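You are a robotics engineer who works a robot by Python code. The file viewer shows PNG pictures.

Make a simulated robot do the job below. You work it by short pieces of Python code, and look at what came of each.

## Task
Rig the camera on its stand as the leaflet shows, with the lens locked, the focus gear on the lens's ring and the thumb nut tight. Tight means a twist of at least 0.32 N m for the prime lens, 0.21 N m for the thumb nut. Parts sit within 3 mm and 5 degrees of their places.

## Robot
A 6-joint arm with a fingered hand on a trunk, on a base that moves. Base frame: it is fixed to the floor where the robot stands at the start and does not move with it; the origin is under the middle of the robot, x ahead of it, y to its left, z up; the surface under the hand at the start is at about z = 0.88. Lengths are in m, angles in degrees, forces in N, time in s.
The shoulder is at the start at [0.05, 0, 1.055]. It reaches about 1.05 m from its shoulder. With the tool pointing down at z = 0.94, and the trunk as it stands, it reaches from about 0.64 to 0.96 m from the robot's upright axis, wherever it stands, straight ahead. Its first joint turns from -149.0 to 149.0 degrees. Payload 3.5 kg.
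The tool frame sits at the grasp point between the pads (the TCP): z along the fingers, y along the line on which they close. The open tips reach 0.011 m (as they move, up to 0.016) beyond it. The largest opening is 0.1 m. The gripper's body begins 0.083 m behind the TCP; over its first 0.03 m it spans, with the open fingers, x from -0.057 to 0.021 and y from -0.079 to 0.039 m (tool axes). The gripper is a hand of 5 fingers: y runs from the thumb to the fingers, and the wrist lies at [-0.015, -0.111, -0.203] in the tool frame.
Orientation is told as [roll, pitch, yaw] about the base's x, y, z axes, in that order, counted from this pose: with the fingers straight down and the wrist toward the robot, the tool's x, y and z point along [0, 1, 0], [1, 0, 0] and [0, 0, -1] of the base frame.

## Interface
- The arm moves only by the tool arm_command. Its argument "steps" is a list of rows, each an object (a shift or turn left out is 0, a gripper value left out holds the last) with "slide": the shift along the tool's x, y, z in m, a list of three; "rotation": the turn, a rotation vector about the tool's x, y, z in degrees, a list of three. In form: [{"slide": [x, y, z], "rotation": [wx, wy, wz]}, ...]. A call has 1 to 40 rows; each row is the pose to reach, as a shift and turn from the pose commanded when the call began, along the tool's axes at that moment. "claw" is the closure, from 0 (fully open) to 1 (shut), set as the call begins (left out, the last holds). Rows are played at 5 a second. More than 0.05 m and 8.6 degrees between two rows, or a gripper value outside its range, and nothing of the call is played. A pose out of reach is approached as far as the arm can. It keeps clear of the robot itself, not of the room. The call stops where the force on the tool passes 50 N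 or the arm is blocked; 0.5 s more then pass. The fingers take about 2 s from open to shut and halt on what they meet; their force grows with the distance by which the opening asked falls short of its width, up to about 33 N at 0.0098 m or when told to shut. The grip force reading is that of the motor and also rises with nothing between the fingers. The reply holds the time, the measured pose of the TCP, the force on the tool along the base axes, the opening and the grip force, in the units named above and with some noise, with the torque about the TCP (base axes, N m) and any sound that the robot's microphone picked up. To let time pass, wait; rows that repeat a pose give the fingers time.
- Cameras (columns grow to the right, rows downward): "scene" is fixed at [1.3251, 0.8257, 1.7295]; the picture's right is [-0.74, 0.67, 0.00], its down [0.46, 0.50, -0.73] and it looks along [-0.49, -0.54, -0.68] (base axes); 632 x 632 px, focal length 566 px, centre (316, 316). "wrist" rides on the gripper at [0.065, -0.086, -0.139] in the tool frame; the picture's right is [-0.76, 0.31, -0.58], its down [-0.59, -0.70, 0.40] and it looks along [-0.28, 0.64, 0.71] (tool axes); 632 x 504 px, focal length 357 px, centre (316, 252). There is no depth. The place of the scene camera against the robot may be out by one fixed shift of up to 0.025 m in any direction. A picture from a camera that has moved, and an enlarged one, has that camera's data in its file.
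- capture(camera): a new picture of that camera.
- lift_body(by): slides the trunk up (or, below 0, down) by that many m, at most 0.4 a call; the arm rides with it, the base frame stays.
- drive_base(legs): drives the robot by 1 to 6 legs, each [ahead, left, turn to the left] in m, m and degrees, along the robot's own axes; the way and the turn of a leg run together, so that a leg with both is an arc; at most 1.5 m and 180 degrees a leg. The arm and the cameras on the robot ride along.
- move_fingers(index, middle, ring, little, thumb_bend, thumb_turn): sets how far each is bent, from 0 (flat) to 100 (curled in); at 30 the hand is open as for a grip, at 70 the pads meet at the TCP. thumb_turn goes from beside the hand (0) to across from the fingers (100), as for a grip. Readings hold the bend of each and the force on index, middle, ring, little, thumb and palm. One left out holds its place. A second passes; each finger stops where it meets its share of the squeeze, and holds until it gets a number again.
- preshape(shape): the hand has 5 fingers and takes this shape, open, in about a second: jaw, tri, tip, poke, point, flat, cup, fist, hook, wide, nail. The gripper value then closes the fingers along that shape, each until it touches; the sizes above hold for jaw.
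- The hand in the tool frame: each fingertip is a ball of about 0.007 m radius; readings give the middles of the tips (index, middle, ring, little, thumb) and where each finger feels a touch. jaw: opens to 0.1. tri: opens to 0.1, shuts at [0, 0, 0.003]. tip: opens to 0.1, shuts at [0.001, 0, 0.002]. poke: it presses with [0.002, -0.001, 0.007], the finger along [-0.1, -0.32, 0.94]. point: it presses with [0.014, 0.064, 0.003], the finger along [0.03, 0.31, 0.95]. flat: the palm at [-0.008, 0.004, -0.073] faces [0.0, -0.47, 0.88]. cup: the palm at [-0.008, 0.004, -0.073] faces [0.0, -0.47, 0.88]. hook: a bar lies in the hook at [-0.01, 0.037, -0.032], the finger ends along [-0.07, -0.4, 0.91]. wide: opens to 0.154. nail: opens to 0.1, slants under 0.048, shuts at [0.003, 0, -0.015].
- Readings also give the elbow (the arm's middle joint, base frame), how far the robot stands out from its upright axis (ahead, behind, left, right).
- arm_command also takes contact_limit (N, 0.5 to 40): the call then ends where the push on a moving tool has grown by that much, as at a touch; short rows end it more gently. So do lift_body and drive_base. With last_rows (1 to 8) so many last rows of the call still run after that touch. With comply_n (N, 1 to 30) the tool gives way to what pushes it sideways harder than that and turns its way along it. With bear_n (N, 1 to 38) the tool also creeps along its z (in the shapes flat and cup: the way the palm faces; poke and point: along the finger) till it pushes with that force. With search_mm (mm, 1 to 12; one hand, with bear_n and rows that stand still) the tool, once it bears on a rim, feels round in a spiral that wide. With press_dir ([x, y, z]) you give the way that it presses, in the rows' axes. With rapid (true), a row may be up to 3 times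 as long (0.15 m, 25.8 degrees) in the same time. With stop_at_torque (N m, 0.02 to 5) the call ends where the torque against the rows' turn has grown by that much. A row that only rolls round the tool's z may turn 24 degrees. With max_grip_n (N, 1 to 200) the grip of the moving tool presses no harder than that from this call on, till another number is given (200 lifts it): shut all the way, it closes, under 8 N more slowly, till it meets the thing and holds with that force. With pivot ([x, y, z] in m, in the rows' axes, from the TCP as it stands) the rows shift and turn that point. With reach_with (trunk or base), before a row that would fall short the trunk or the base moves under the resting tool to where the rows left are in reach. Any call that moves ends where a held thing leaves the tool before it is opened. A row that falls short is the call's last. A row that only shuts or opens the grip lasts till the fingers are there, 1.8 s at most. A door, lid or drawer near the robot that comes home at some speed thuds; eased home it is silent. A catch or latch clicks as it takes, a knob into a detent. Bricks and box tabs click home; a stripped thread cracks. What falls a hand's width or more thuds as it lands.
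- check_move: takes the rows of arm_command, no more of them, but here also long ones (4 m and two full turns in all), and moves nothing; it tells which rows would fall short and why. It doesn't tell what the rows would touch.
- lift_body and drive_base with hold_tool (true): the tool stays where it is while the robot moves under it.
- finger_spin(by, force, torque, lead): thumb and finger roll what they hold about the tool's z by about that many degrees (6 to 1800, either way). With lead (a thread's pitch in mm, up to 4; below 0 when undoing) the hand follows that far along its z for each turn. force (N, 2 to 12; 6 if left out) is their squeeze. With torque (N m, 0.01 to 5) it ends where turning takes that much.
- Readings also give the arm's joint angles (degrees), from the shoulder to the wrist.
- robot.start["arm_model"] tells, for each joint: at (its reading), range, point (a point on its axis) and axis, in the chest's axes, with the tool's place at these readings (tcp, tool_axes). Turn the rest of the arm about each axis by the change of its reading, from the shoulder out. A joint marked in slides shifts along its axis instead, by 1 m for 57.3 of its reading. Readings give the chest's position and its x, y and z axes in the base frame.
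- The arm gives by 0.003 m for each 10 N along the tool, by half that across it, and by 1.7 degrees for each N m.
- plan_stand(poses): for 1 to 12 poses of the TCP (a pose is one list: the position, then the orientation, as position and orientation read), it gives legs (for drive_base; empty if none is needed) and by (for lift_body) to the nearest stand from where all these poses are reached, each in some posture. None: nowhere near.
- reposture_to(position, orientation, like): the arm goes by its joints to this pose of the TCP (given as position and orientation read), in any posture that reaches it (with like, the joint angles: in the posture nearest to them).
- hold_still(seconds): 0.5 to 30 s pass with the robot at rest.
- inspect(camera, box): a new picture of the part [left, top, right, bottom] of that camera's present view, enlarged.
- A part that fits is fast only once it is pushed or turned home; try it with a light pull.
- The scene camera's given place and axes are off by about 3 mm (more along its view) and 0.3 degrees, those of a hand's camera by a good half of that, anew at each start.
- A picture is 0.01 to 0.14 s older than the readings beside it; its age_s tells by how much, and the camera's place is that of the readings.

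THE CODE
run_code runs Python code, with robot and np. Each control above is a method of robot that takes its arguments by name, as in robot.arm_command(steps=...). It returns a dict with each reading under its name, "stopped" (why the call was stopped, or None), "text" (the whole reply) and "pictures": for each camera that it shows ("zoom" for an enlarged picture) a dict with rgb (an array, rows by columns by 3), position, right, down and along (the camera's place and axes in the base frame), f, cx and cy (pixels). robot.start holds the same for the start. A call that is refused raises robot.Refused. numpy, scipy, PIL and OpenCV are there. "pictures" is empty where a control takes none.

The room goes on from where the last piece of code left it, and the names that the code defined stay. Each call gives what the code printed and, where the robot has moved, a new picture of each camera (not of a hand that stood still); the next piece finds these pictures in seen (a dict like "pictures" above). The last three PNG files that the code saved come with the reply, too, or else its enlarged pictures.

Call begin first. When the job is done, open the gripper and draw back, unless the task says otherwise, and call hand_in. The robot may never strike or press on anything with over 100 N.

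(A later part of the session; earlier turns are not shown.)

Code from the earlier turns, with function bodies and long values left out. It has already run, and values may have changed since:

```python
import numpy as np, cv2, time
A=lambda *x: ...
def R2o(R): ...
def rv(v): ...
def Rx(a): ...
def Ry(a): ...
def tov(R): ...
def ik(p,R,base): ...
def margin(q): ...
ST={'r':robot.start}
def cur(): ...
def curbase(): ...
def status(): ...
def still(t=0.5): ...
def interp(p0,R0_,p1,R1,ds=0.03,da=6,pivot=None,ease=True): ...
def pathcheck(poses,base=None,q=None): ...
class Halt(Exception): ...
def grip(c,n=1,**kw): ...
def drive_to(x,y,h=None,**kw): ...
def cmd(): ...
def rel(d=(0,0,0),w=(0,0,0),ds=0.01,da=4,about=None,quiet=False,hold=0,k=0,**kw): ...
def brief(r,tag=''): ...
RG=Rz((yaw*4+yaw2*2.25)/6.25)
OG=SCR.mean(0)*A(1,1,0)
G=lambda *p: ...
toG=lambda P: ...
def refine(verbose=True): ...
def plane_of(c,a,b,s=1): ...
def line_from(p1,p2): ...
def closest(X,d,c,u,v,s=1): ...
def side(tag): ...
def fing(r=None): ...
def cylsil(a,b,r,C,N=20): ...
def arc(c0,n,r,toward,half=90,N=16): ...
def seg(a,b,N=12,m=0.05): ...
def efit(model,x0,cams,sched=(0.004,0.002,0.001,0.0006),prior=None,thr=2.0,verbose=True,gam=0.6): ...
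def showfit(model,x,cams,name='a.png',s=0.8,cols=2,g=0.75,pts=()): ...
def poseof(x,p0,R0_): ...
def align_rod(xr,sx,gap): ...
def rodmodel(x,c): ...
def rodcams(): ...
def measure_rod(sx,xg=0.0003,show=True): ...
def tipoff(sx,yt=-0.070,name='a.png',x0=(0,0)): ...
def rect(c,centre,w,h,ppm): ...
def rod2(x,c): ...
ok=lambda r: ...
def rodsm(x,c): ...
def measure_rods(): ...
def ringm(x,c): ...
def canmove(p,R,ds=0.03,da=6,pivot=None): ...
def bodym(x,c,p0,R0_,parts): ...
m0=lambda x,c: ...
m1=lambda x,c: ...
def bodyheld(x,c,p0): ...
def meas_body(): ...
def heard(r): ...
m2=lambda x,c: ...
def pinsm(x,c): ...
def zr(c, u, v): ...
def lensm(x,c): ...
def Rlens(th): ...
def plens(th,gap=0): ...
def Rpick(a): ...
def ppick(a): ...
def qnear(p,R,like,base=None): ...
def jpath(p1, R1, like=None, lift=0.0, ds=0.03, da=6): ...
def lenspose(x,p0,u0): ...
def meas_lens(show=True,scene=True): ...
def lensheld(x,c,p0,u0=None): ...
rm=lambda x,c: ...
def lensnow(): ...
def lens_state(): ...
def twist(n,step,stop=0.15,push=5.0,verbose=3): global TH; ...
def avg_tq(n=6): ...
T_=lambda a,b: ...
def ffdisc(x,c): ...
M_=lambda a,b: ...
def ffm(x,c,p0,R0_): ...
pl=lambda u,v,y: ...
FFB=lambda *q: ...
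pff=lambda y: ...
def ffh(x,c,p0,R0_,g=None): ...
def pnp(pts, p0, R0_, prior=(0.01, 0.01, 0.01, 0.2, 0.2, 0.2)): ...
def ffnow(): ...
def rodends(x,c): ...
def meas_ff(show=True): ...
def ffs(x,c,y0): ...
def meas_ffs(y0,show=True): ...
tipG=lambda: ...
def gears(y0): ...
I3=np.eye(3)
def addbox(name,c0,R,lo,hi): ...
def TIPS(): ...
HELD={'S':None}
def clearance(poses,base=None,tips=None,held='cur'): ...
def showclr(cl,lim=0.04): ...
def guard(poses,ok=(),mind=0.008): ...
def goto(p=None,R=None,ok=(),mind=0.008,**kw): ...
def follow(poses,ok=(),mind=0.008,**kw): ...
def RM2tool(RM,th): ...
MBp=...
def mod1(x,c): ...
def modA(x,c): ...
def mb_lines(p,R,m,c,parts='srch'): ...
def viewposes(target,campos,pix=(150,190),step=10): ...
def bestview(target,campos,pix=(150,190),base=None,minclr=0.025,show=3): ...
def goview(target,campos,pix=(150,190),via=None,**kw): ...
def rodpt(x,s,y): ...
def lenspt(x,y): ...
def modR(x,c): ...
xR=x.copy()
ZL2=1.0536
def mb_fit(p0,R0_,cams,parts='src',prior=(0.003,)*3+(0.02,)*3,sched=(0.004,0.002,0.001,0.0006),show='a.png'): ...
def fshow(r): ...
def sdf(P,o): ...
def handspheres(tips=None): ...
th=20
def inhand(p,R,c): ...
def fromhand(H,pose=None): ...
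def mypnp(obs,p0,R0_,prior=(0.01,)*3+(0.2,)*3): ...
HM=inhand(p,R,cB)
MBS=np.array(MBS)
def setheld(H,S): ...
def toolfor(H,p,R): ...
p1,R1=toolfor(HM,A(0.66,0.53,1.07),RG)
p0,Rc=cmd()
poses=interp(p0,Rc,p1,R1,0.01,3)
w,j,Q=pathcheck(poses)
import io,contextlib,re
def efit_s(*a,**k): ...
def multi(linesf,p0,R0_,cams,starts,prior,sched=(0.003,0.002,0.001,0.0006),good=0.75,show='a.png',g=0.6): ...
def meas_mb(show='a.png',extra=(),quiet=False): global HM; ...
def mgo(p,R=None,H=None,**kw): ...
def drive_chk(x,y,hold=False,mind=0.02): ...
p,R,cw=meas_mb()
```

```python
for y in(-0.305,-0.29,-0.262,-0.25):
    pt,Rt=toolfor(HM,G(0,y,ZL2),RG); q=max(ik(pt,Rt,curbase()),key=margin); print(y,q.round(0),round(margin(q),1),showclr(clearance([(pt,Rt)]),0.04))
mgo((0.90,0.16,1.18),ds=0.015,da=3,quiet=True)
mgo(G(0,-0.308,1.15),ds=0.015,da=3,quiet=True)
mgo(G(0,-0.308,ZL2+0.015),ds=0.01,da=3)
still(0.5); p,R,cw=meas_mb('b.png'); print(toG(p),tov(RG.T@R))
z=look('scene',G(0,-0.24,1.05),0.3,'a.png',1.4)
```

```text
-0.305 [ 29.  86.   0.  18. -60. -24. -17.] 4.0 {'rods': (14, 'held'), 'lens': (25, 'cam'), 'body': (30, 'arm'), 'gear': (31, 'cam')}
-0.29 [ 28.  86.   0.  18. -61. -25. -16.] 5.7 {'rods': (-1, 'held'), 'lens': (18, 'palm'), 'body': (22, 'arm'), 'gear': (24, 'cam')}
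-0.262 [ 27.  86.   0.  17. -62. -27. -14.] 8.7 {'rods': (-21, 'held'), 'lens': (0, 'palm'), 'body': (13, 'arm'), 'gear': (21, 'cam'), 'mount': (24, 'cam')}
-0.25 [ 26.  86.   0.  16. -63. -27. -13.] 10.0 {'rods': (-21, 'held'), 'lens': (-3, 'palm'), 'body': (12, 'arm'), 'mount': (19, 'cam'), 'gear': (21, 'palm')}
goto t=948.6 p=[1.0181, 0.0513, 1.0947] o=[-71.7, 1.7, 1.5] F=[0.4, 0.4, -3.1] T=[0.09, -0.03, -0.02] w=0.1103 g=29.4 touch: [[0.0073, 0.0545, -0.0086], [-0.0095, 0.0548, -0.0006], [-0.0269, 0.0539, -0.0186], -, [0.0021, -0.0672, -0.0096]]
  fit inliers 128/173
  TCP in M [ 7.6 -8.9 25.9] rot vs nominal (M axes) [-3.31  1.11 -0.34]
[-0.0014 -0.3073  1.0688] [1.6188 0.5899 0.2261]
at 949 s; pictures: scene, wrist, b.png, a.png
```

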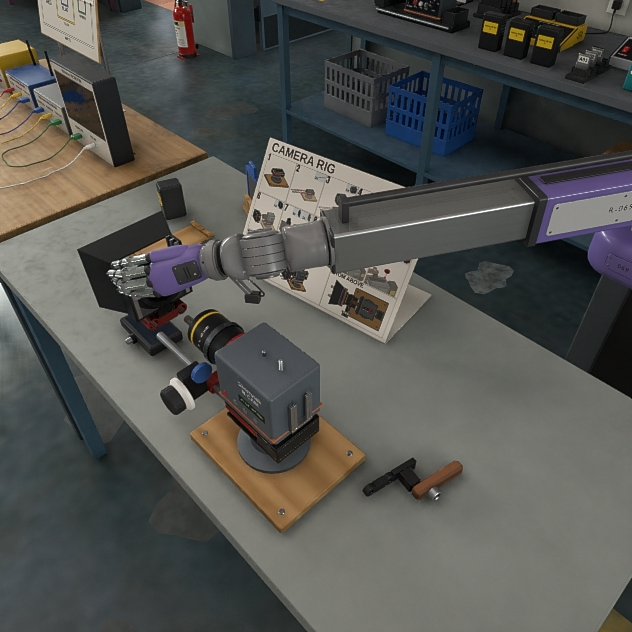

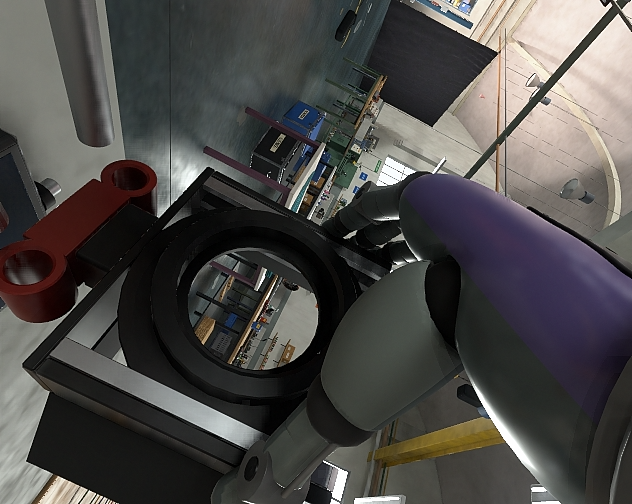

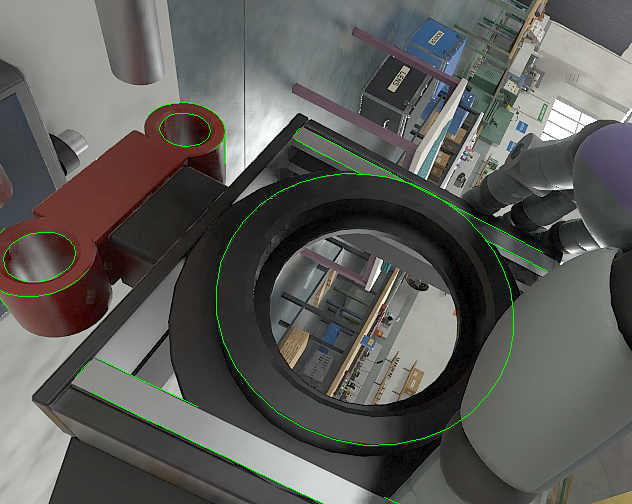

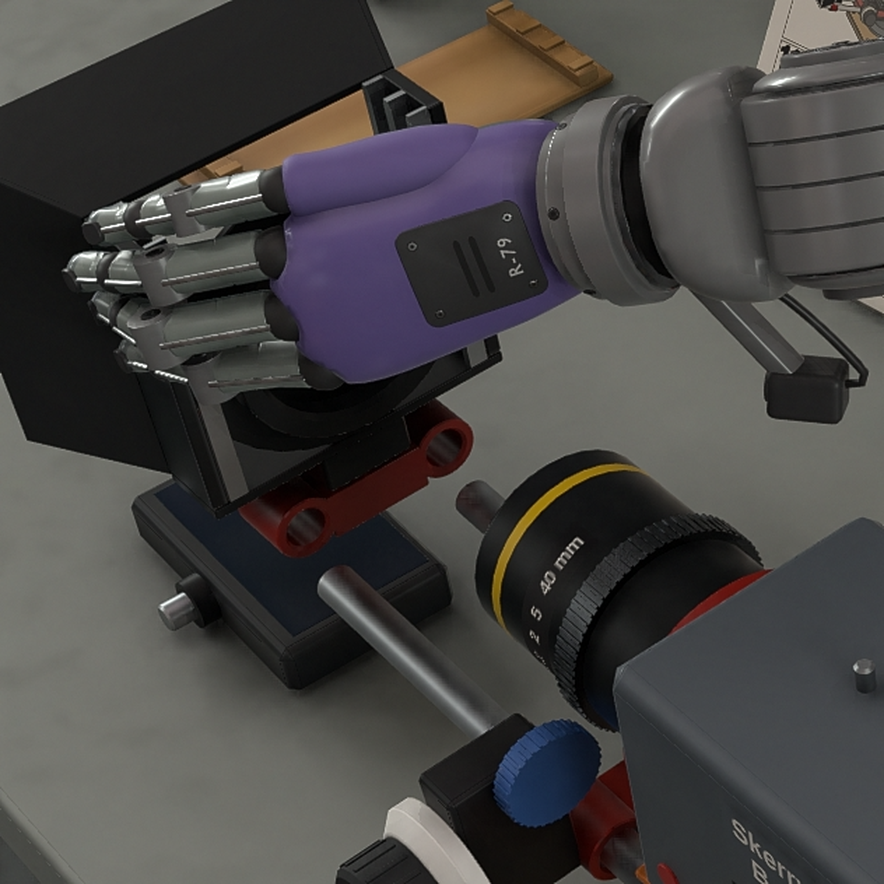

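```python
def joint_mb(show='a.png',yvis=(-0.288,-0.24)):
    global HM
    p,R,cw=meas_mb(None)
    cc=p+R@A(0,0,-0.085)
    cs=look('scene',cc+RG@A(0,0.01,0.005),0.12); cw2=look('wrist',cc+RG@A(0.01,0.015,0),0.12)
    yend=max(-0.288,toG(cc)[1]+0.004)
    def rp(x,s,y):
        k=9 if s>0 else 11; return rodpt(xR,s,y)+RG@A(x[k],0,x[k+1])
    def mod(x,c):
        pp_,RR=poseof(x,p,R); off=x[6:9] if c['cam']=='wrist' else np.zeros(3)
        L=mb_lines(pp_+off,RR,MBp,c,'src' if c is cw else 'c'); C=c['position']
        if c['cam']=='scene':
            L+=cylsil(rp(x,1,yend),rp(x,1,yend+0.05),0.0075,C,14)
            if yend<-0.28: L+=cylsil(rp(x,-1,yend),rp(x,-1,-0.277),0.0075,C,5)
            L.append(pp_+seg((0.054,0,-0.054),(0.054,0,-0.02),6)@RR.T); L.append(pp_+seg((0.047,0,-0.054),(0.047,0,-0.02),6)@RR.T)
        elif c is cw2:
            for s in(1,-1): L+=cylsil(rp(x,s,yend)+off,rp(x,s,yend+0.04)+off,0.0075,C,12)
        return L
    cams=[cw,cw2,cs]
    x,n,N=efit_s(mod,np.zeros(13),cams,sched=(0.003,0.002,0.001,0.0006),prior=[0.003]*3+[0.02]*3+[0.002]*3+[0.0007]*4)
    if show: showfit(mod,x,[cw2,cs],show,s=1.1,g=0.6)
    pb,Rb=poseof(x,p,R); print('  joint',n,N,'wrist off',(x[6:9]*1000).round(1),'rods d',(x[9:]*1000).round(1))
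    HM=inhand(pb+x[6:9],Rb,cw); E=[]
    for s in(1,-1):
        h=pb+Rb@A(s*0.03,MBp['yc'],-0.085); y=toG(h)[1]; e=RG.T@(rp(x,s,max(y,-0.29))-h); E.append(e); print('  hole',s,'rod-hole (G, mm)',(e*1000).round(1))
    w=tov(RG.T@Rb); print('  box G',toG(pb),'rot',w.round(2)); return pb,Rb,np.array(E),w
roll=2.5
Rt_=RG@Rx(0.3)@Ry(roll)
cc=(rodpt(xR,1,-0.298)+rodpt(xR,-1,-0.298))/2
mgo(cc-Rt_@A(0,MBp['yc'],-0.085),Rt_,ds=0.005,da=2,ok=('rods',)); still(0.5)
pb,Rb,E,w=joint_mb()
```

```text
goto t=950.9 p=[1.0241, 0.0619, 1.0769] o=[-73.1, 3.6, 1.3] F=[0.3, 0.5, -2.9] T=[0.09, 0.0, 0.0] w=0.1103 g=29.9 touch: [[0.0067, 0.0552, -0.008], [-0.01, 0.055, 0.0007], [-0.0275, 0.0537, -0.0186], -, [0.0018, -0.0666, -0.0091]]
  fit inliers 106/173
  TCP in M [ 6.1 -8.3 25. ] rot vs nominal (M axes) [-3.84  0.96 -0.52]
  joint 276 431 wrist off [-0.3 -1.1  1.3] rods d [0.1 0.3 0.  0.1]
  hole 1 rod-hole (G, mm) [-1.   5.7  1.4]
  hole -1 rod-hole (G, mm) [-1.1  6.   2.2]
  box G [ 0.0044 -0.2956  1.051 ] rot [0.77 2.64 0.24]
at 951 s; pictures: scene, wrist, a.png
```

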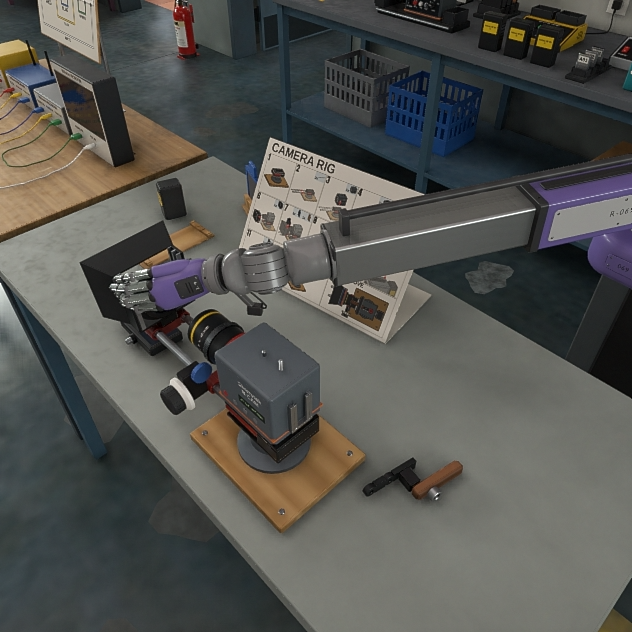

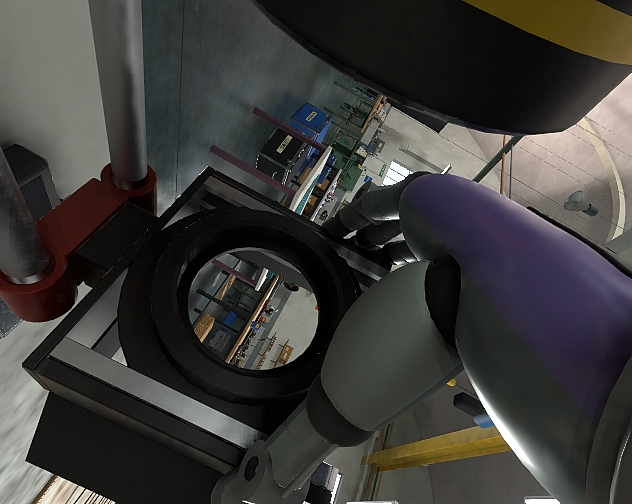

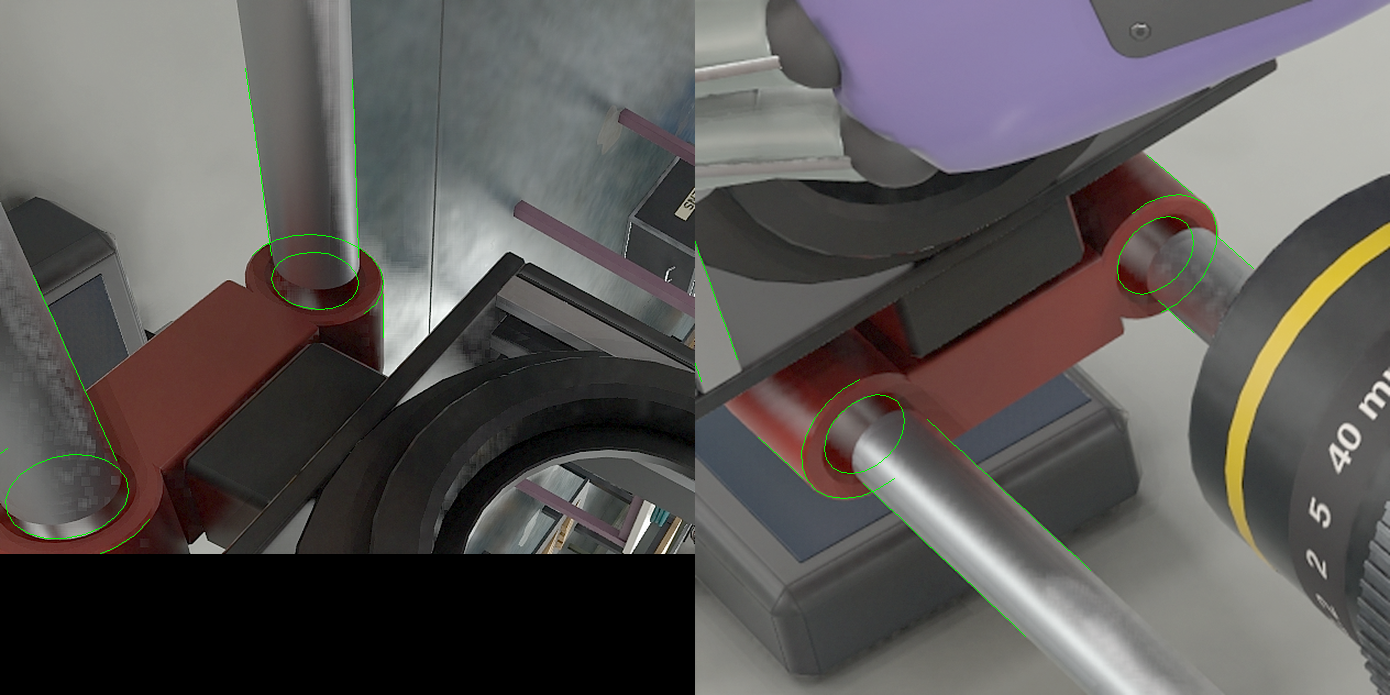

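```python
rel(RG@A(-0.001,0,0.0017),ds=0.002,quiet=True); r=still(1); F0=A(r['mean force']); print('F0',F0)
def step(d,n=1,ds=0.002,lim=3.5,w=(0,0,0),about=None):
    for i in range(n):
        r=rel(RG@A(d),RG@A(w),about=about,ds=ds,hold=4,quiet=True); F=RG.T@(A(r.get('mean force',r['contact_force']))-F0)
        print('  G',(toG(cur()[0])*1000).round(1),'dF',F.round(1),'T',(RG.T@A(r['torque'])).round(2),r['stopped'] or '',[l for l in r['text'].split('\n') if 'heard' in l])
        if r['stopped'] or np.linalg.norm(F)>lim: return False
    return True
step((0,0.003,0),5)
pb,Rb,E,w=joint_mb()
```

```text
F0 [ 0.06  0.07 -3.44]
  G [  11.1 -303.2 1078.1] dF [ 0.  -0.2 -0.2] T [ 0.09 -0.03 -0.01]  []
  G [  10.5 -298.9 1079.1] dF [-0.1 -0.  -0.2] T [ 0.07 -0.02  0.03]  []
  G [  11.4 -296.6 1079. ] dF [-0.1  0.4 -0.1] T [ 0.05 -0.05  0.04]  []
  G [  11.2 -294.2 1078.2] dF [-0.1 -0.  -0. ] T [0.11 0.01 0.02]  []
  G [  10.3 -289.7 1079.1] dF [-0.6 -0.2  0.3] T [ 0.06 -0.    0.01]  []
  fit inliers 105/173
  TCP in M [ 5.4 -7.2 25.6] rot vs nominal (M axes) [-5.18  0.98 -0.41]
  joint 220 421 wrist off [-0.7  0.7 -0.1] rods d [ 0.1 -0.1  1.4  0.2]
  hole 1 rod-hole (G, mm) [-1.1 -0.  -2. ]
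  hole -1 rod-hole (G, mm) [ 0.3 -0.  -1. ]
  box G [ 0.0044 -0.2823  1.0542] rot [ 2.1   2.62 -0.02]
at 960 s; pictures: scene, wrist, a.png
```

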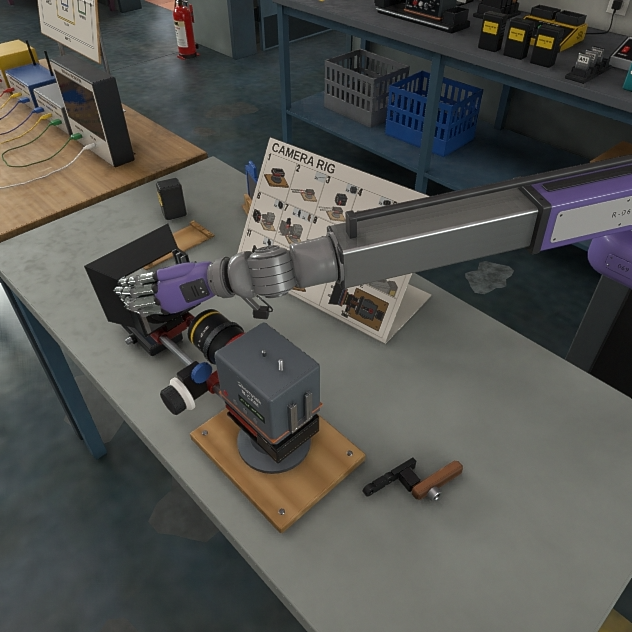

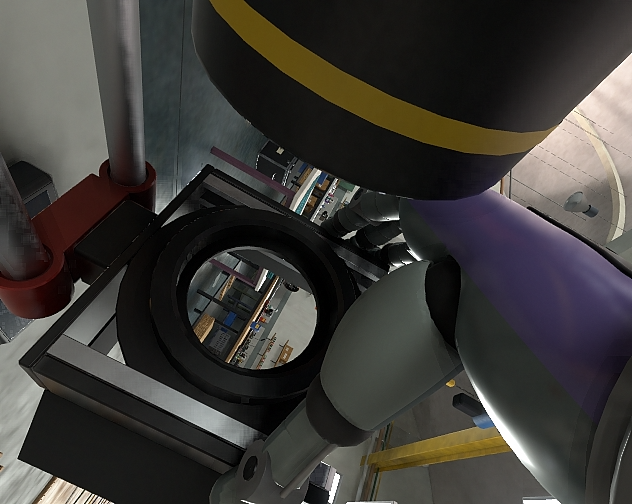

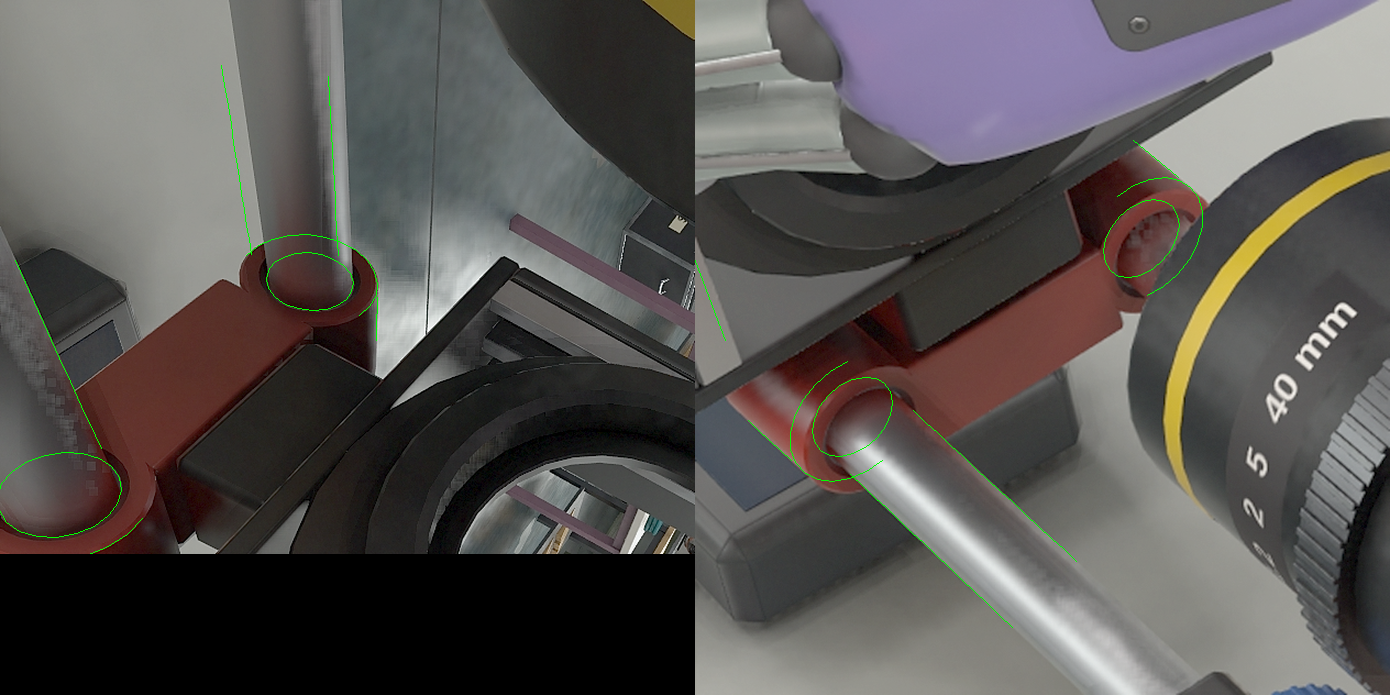

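```python
cc=pb+Rb@A(0,-0.005,-0.085)
step((0,0.001,0),1,w=(-1.2,0,0),about=cc)
step((0,0.003,0),5)
p,R,cw=meas_mb('b.png'); print(toG(p),tov(RG.T@R)); print(showclr(clearance([cur()],held=None),0.03))
z=look('scene',G(0,-0.21,1.06),0.22,'a.png',1.4); print(ST['r']['finger forces'])
```

```text
G [   8.6 -286.3 1079.5] dF [0.4 0.1 0.2] T [ 0.07 -0.    0.01]  []
  G [  10.7 -285.  1079.3] dF [0.3 0.1 0.3] T [ 0.08 -0.08  0.  ]  []
  G [  10.1 -281.6 1078.6] dF [-0.1 -0.4  0.8] T [ 0.04 -0.03 -0.01]  []
  G [  10.3 -276.9 1078.7] dF [ 0.2 -0.6  0.4] T [ 0.02 -0.01  0.03]  []
  G [  11.  -276.2 1079.5] dF [ 0.1 -0.2  0.3] T [ 0.04 -0.04 -0.04]  []
  G [  10.1 -271.9 1079.5] dF [-0.  -0.7  0.1] T [-0.02 -0.06 -0.02]  []
  fit inliers 80/173
  TCP in M [ 5.4 -6.5 25.5] rot vs nominal (M axes) [-5.96  0.93 -0.25]
[ 0.0035 -0.2647  1.0545] [ 1.671   2.6767 -0.0776]
{'lens': (-2, 'palm'), 'body': (4, 'arm'), 'gear': (16, 'cam'), 'mount': (21, 'cam')}
[17.7, 6.5, 4.3, 0.0, 26.9, 0.0]
at 968 s; pictures: scene, wrist, b.png, a.png
```

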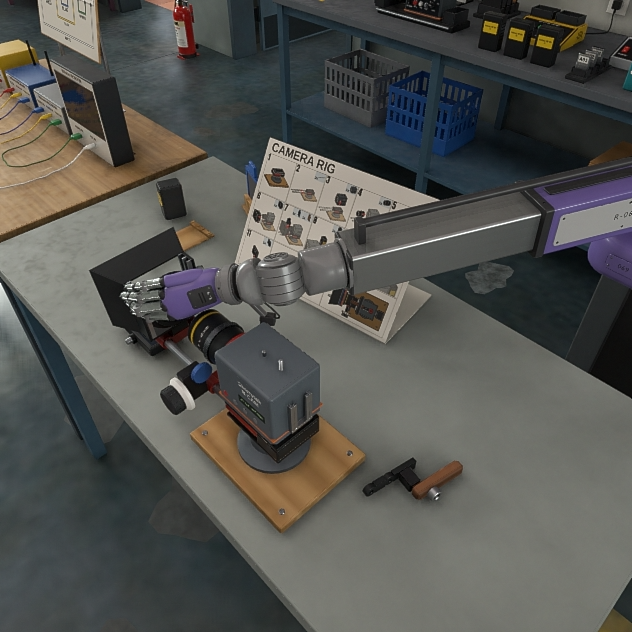

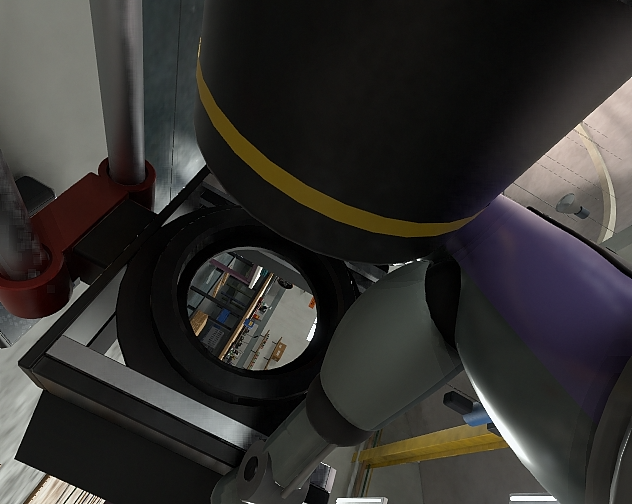

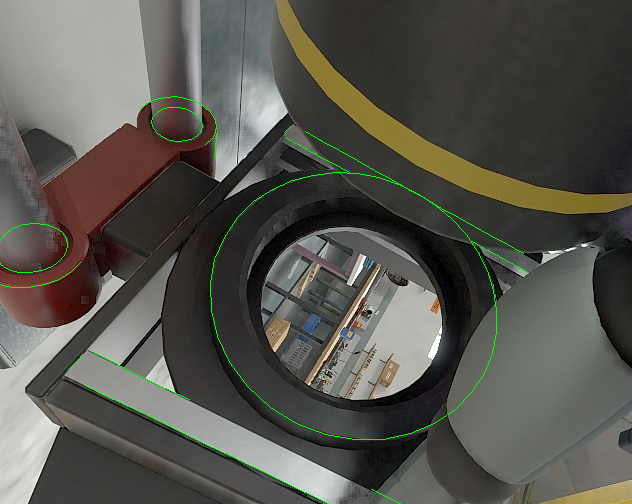

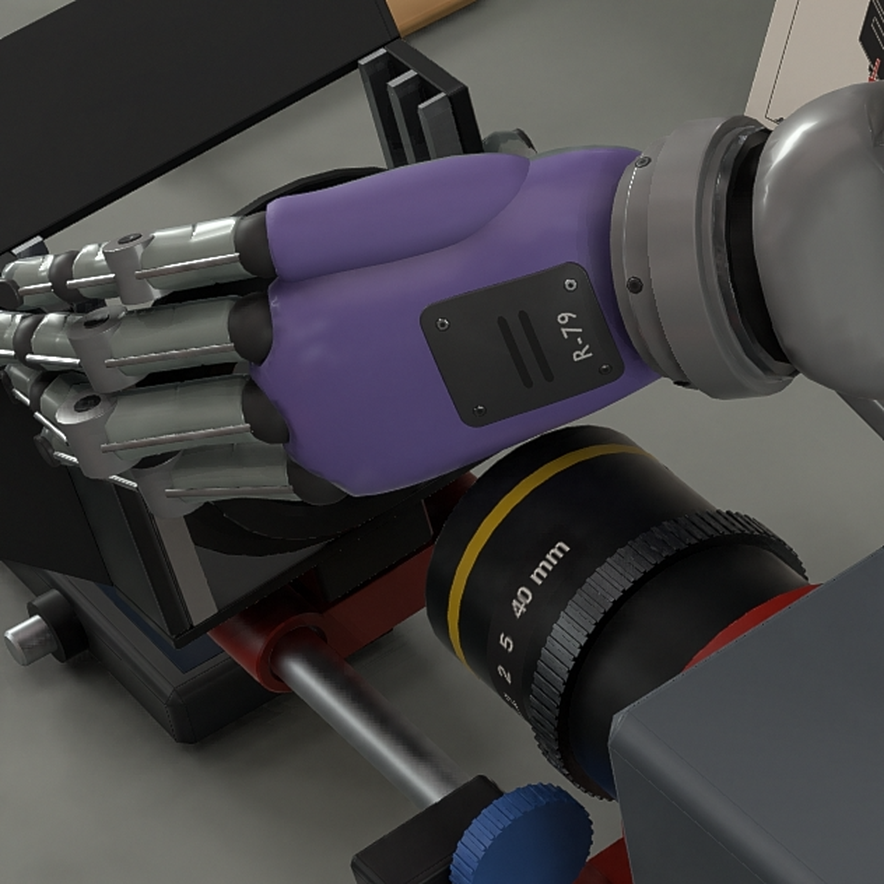

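```python
step((0,0.002,0),2,lim=1.6); print(ST['r']['finger forces'])
for i in range(8):
    step((0,0,-0.001),1,lim=6)
    if A(ST['r']['mean force'])[2]>-1.0: break
z=look('scene',G(0,-0.21,1.02),0.22,'a.png',1.4); print(ST['r']['finger forces'])
```

```text
G [  11.7 -270.9 1080.6] dF [-0.4 -0.4  0.2] T [ 0.01 -0.    0.  ]  []
  G [  10.2 -269.2 1079.6] dF [ 0.  -0.4  0.2] T [ 0.02 -0.04 -0.01]  []
[18.1, 7.0, 2.4, 0.0, 26.2, 0.0]
  G [  11.4 -268.5 1077.7] dF [-0.4  0.1  2.1] T [ 0.03 -0.03  0.03]  []
  G [  11.2 -267.1 1078.9] dF [-0.3  0.2  3.6] T [ 0.04 -0.05  0.  ]  []
[17.9, 7.1, 2.4, 0.1, 26.7, 0.1]
at 973 s; pictures: scene, wrist, a.png
```

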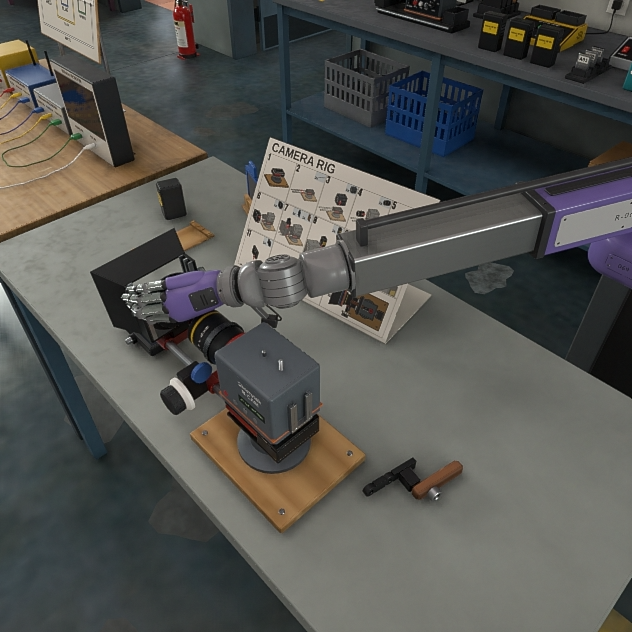

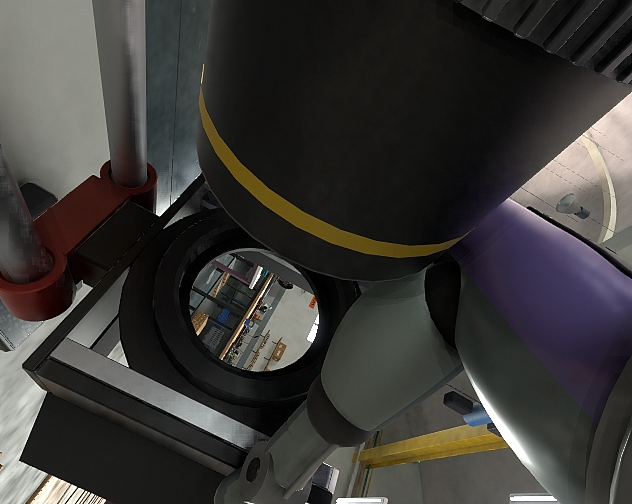

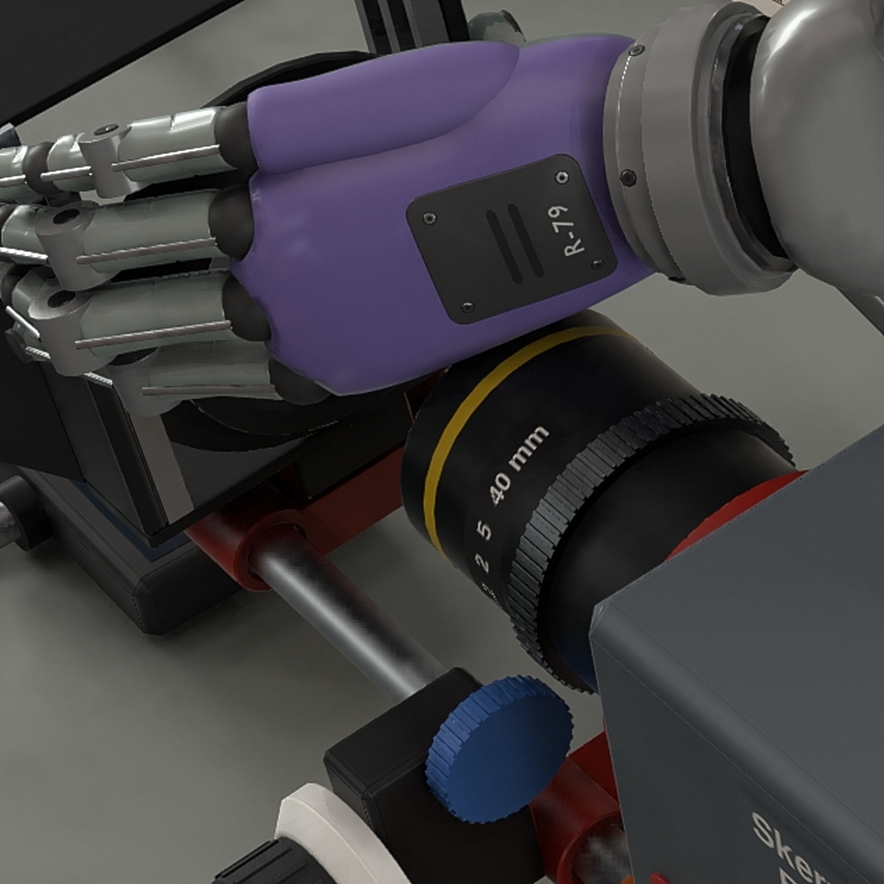

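```python
r=grip(1,n=3,max_grip_n=12); r=grip(1,n=3,max_grip_n=4); r=grip(0.04,n=3,max_grip_n=20); fshow(r)
HELD['S']=None
z=look('scene',G(0,-0.26,1.02),0.24,'b.png',1.2)
r=rel((0,0,0.02),ds=0.004,contact_limit=3)
if not r['stopped']: r=rel((0,0,0.09),ds=0.01,contact_limit=3)
z=look('scene',G(0,-0.26,1.02),0.24,'a.png',1.2)
```

```text
grip t=973.6 p=[1.0195, 0.0992, 1.0794] o=[-74.4, 3.9, 1.1] F=[-2.04, 0.01, 0.73] T=[-0.01, 0.18, -0.08] w=0.1154 g=12.7 touch: [[0.0071, 0.0569, -0.0084], [-0.0101, 0.057, -0.004], [-0.0278, 0.0568, -0.0176], -, [0.0009, -0.0648, -0.0086]]
  ff [10.3, 4.6, 3.4, 0.1, 21.1, 0.2]
grip t=974.8 p=[1.0196, 0.0992, 1.0791] o=[-74.4, 3.9, 1.1] F=[-2.63, -0.31, 0.14] T=[0.0, 0.19, -0.03] w=0.1216 g=4.0 touch: [[0.0063, 0.0578, -0.0077], [-0.0097, 0.0581, -0.0057], [-0.0281, 0.0581, -0.0168], -, [0.0, -0.0638, -0.0102]]
  ff [3.0, 1.3, 1.8, 0.1, 9.4, 0.3]
grip t=976.9 p=[1.0202, 0.1, 1.0779] o=[-74.3, 4.1, 1.1] F=[-0.53, 0.18, 0.12] T=[0.03, 0.01, 0.0] w=0.1486 g=0.1 
  ff [0.0, 0.0, 0.1, 0.0, 0.0, 0.6]
  tips [[0.006, 0.079, -0.0164], [-0.0107, 0.081, -0.0129], [-0.0282, 0.0824, -0.0169], [-0.0462, 0.0741, -0.0402], [0.0001, -0.0842, -0.0132]] bend [14.0, 16.0, 12.0, 0.0, 0.0, 100.0] ff [0.0, 0.0, 0.1, 0.0, 0.0, 0.6] wide
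rel t=978.3 p=[1.021, 0.0996, 1.098] o=[-74.7, 3.8, 1.0] F=[0.0, 0.9, -0.1] T=[0.0, -0.02, 0.0] w=0.1477 g=0.0 
rel t=982.3 p=[1.0212, 0.1003, 1.187] o=[-74.7, 3.9, 1.0] F=[-0.1, -0.4, -0.5] T=[0.01, 0.0, 0.01] w=0.1477 g=0.1
at 982 s; pictures: scene, wrist, b.png, a.png
```

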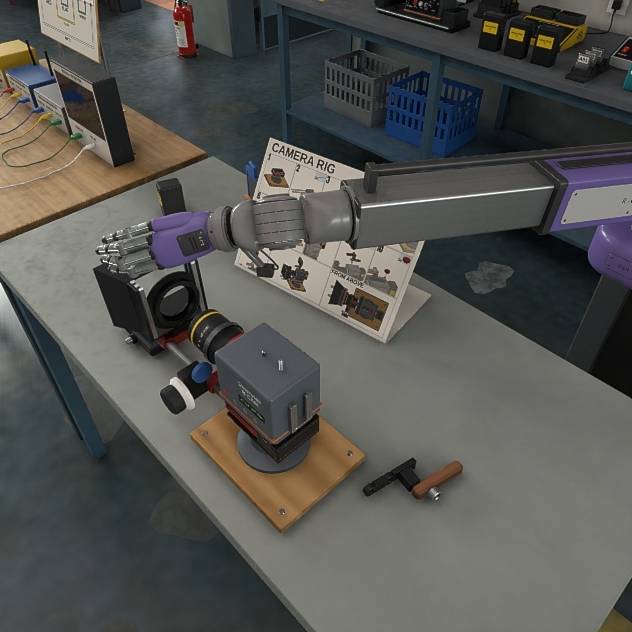

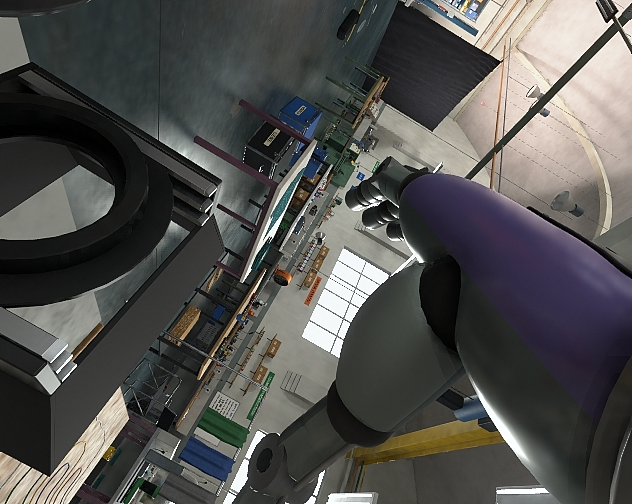

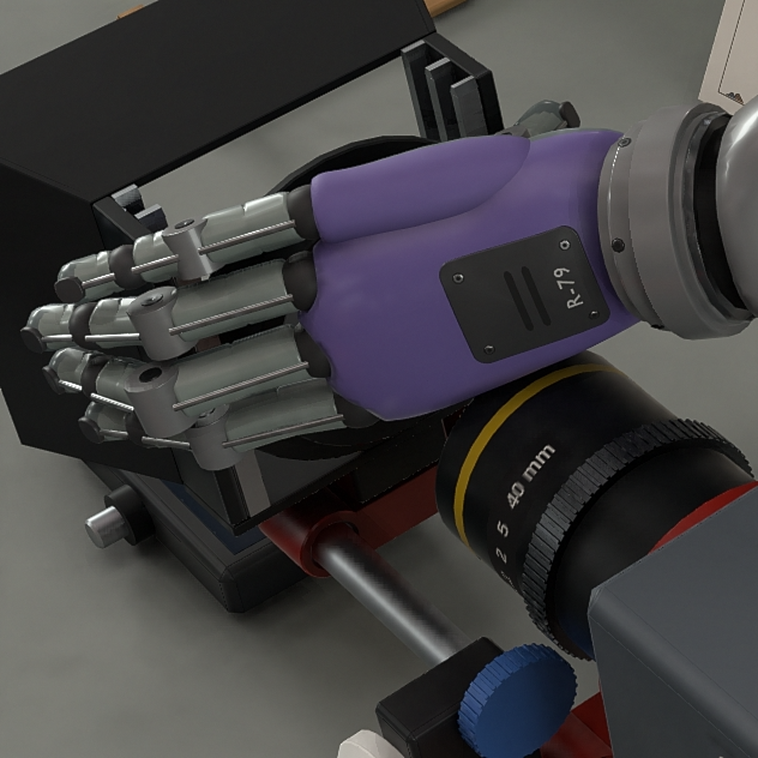

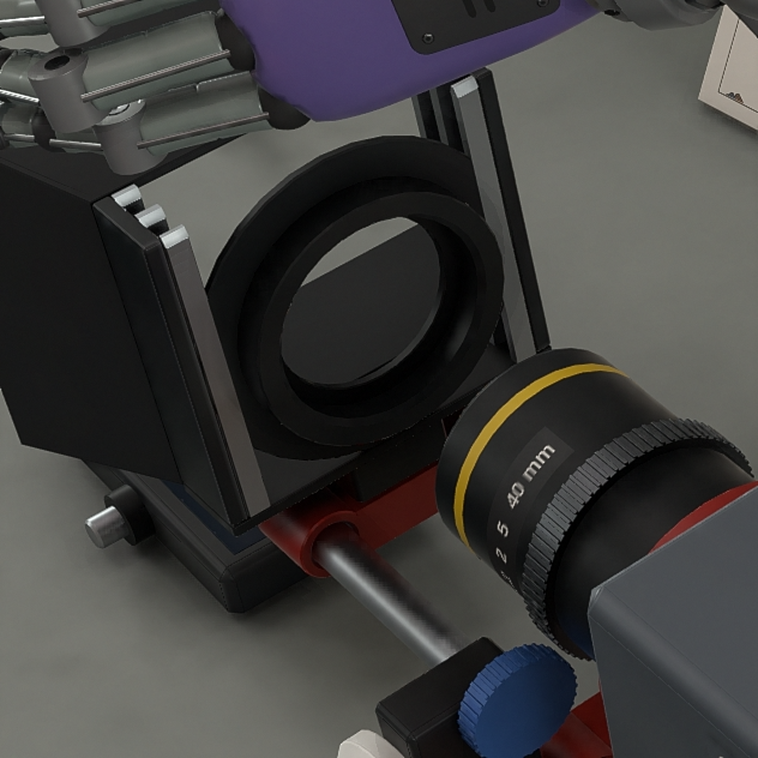

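```python
addbox('mb',OG,RG,(-0.085,-0.365,0.985),(0.09,-0.25,1.122))
Rd=RM2tool(RG,90); print(R2o(Rd))
goto(A(1.02,0.16,1.26),quiet=True); goto(A(1.0,0.27,1.25),Rd)
drive_chk(0.16,0.41)
goto(G(0,-0.275,1.175),Rd); still(0.5)
print(showclr(clearance([(G(0,-0.275,1.10),Rd),(G(0,-0.18,1.10),Rd)]),0.06)); status()
```

```text
[-0.      0.      1.6094]
Traceback (most recent call last):
  File "code162", line 3, in <module>
    goto(A(1.02,0.16,1.26),quiet=True); goto(A(1.0,0.27,1.25),Rd)
                                        ~~~~^^^^^^^^^^^^^^^^^^^^^
Halt: path out of range: margin -0.1 jump 7 min [ 21.6414  99.9771   0.      16.2207 -48.9912 -75.091  -37.2875] max [ 28.9453 107.6863   0.      19.034   18.1854 -39.5651 -29.7561]
at 984 s; pictures: scene, wrist
```

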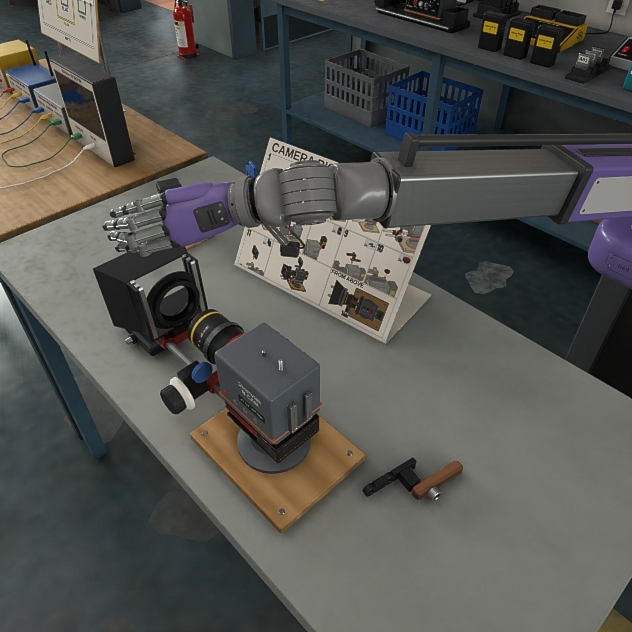

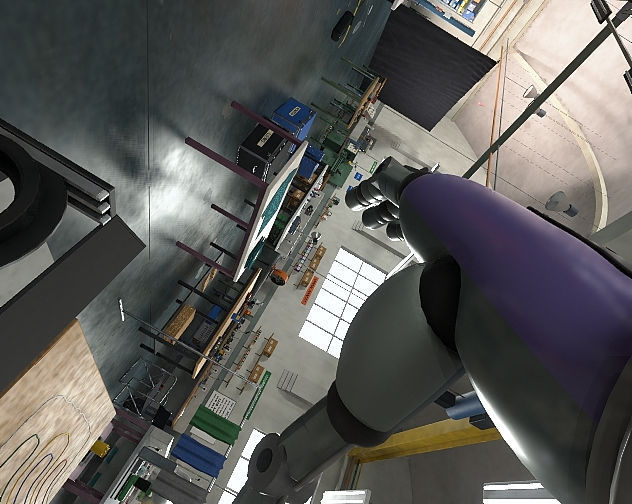

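```python
goto(A(0.96,0.32,1.25),Rd)
drive_chk(0.16,0.36)
goto(G(0,-0.275,1.175),Rd); still(0.5)
print(showclr(clearance([(G(0,-0.275,1.10),Rd),(G(0,-0.18,1.10),Rd)]),0.06)); status()
```

```text
goto t=987.8 p=[0.9591, 0.3209, 1.2491] o=[0.0, 0.0, 1.8] F=[0.2, 0.3, 0.6] T=[0.01, -0.01, -0.01] w=0.1477 g=0.0 
  drive clr {}
drive t=989.7 p=[0.9604, 0.0603, 1.251] o=[0.0, -0.1, 1.8] F=[-0.1, 0.8, -0.2] T=[-0.05, 0.03, 0.02] w=0.1477 g=0.1 
  base [0.1619 0.3573 0.3    1.2111]
goto t=991.9 p=[1.0096, 0.0918, 1.1748] o=[0.0, -0.1, 1.8] F=[-0.2, 1.3, 0.0] T=[0.0, 0.01, -0.03] w=0.1477 g=0.1 
{'mb': (-17, 'finger1'), 'leaflet': (33, 'arm'), 'lens': (59, 'finger0')}
q [22.9, 102.7, 0.0, 16.1, 15.6, -68.9, -25.7] base [0.1619 0.3576 0.3    1.2111] ff [0.0, 0.1, 0.0, 0.1, 0.1, 0.0] bend [14.0, 16.0, 12.0, 0.0, 0.0, 100.0] wide
at 992 s; pictures: scene, wrist
```

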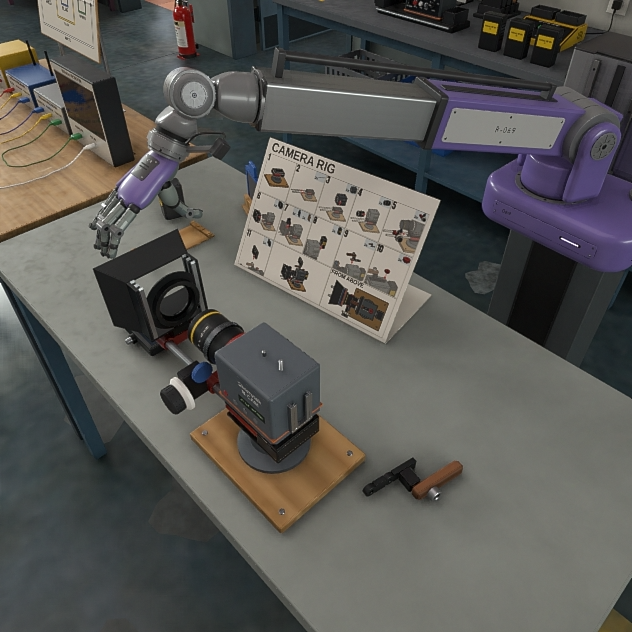

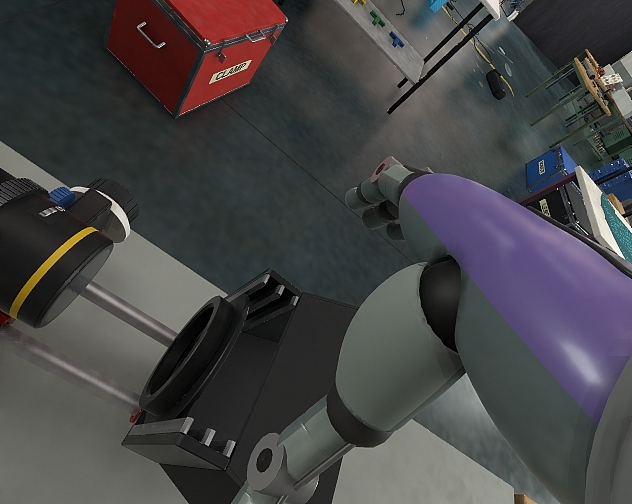

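```python
def mb_lines2(p,R,c,ring=True):
    m=MBp; W=lambda L:p+np.array(L)@R.T; C=(c['position']-p)@R; L=[]
    hw,hh,yh=m['hw'],m['hh'],m['yh']
    if c['cam']=='scene':
        L.append(W(seg((0.0544,0,-0.054),(0.0544,0,0.054),14))); L.append(W(seg((0.047,0,-0.054),(0.047,0,0.054),14)))
        L.append(W(seg((-0.0544,0,0.0),(-0.0544,0,0.054),8))); L.append(W(seg((-0.047,0,0.03),(-0.047,0,0.054),5)))
        L.append(W(seg((-hw,yh,hh),(hw,yh,hh),16))); L.append(W(seg((hw,yh,-hh),(hw,yh,hh),14)))
        L.append(W(seg((-hw,yh,hh),(-0.0605,-0.032,0.059),8,0.15))); L.append(W(seg((hw,yh,-hh),(0.0605,-0.032,-0.059),8,0.15)))
        if ring: L.append(W(circle((0,m['yr'],0),(0,1,0),m['rro'],36)))
    else:
        for s in(1,-1): L.append(W(seg((s*0.047,0,-0.03),(s*0.047,0,0.054),10))); L.append(W(seg((s*0.0544,0,-0.03),(s*0.0544,0,0.054),10)))
        if ring: L.append(W(arc((0,m['yr'],0),(0,1,0),m['rro'],(0,0,1),150,30)))
    return L
def meas_mb2(p0,R0_,show='a.png',wrist=True,ring=True):
    cams=[look('scene',p0+R0_@A(0,-0.03,0),0.24)]
    if wrist: cams.append(look('wrist',p0+R0_@A(0,-0.01,0.02),0.16))
    st=[((0,0,0),(a,b,0),(0,-0.012,-0.085)) for a,b in[(0,0),(1.5,0),(-1.5,0),(0,1.5),(0,-1.5),(1.5,-1.5),(3,0)]]
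    p,R=multi(lambda p,R,c:mb_lines2(p,R,c,ring),p0,R0_,cams,st,(0.002,0.004,0.002,0.04,0.04,0.02),show=show,good=0.7,g=0.5)
    print('  box G',(toG(p)*1000).round(1),'rot',tov(RG.T@R).round(2),'clamp',(toG(p+R@A(0,-0.013,-0.085))*1000).round(1)); return p,R
pb,Rb=meas_mb2(G(0.001,-0.263,1.051),RG@Rx(2.5)@Ry(1.5))
```

```text
fit inliers 158/194
  box G [  -0.4 -260.5 1051.4] rot [ 2.48  0.16 -0.1 ] clamp [  -0.7 -269.8  965.9]
at 992 s; pictures: a.png
```

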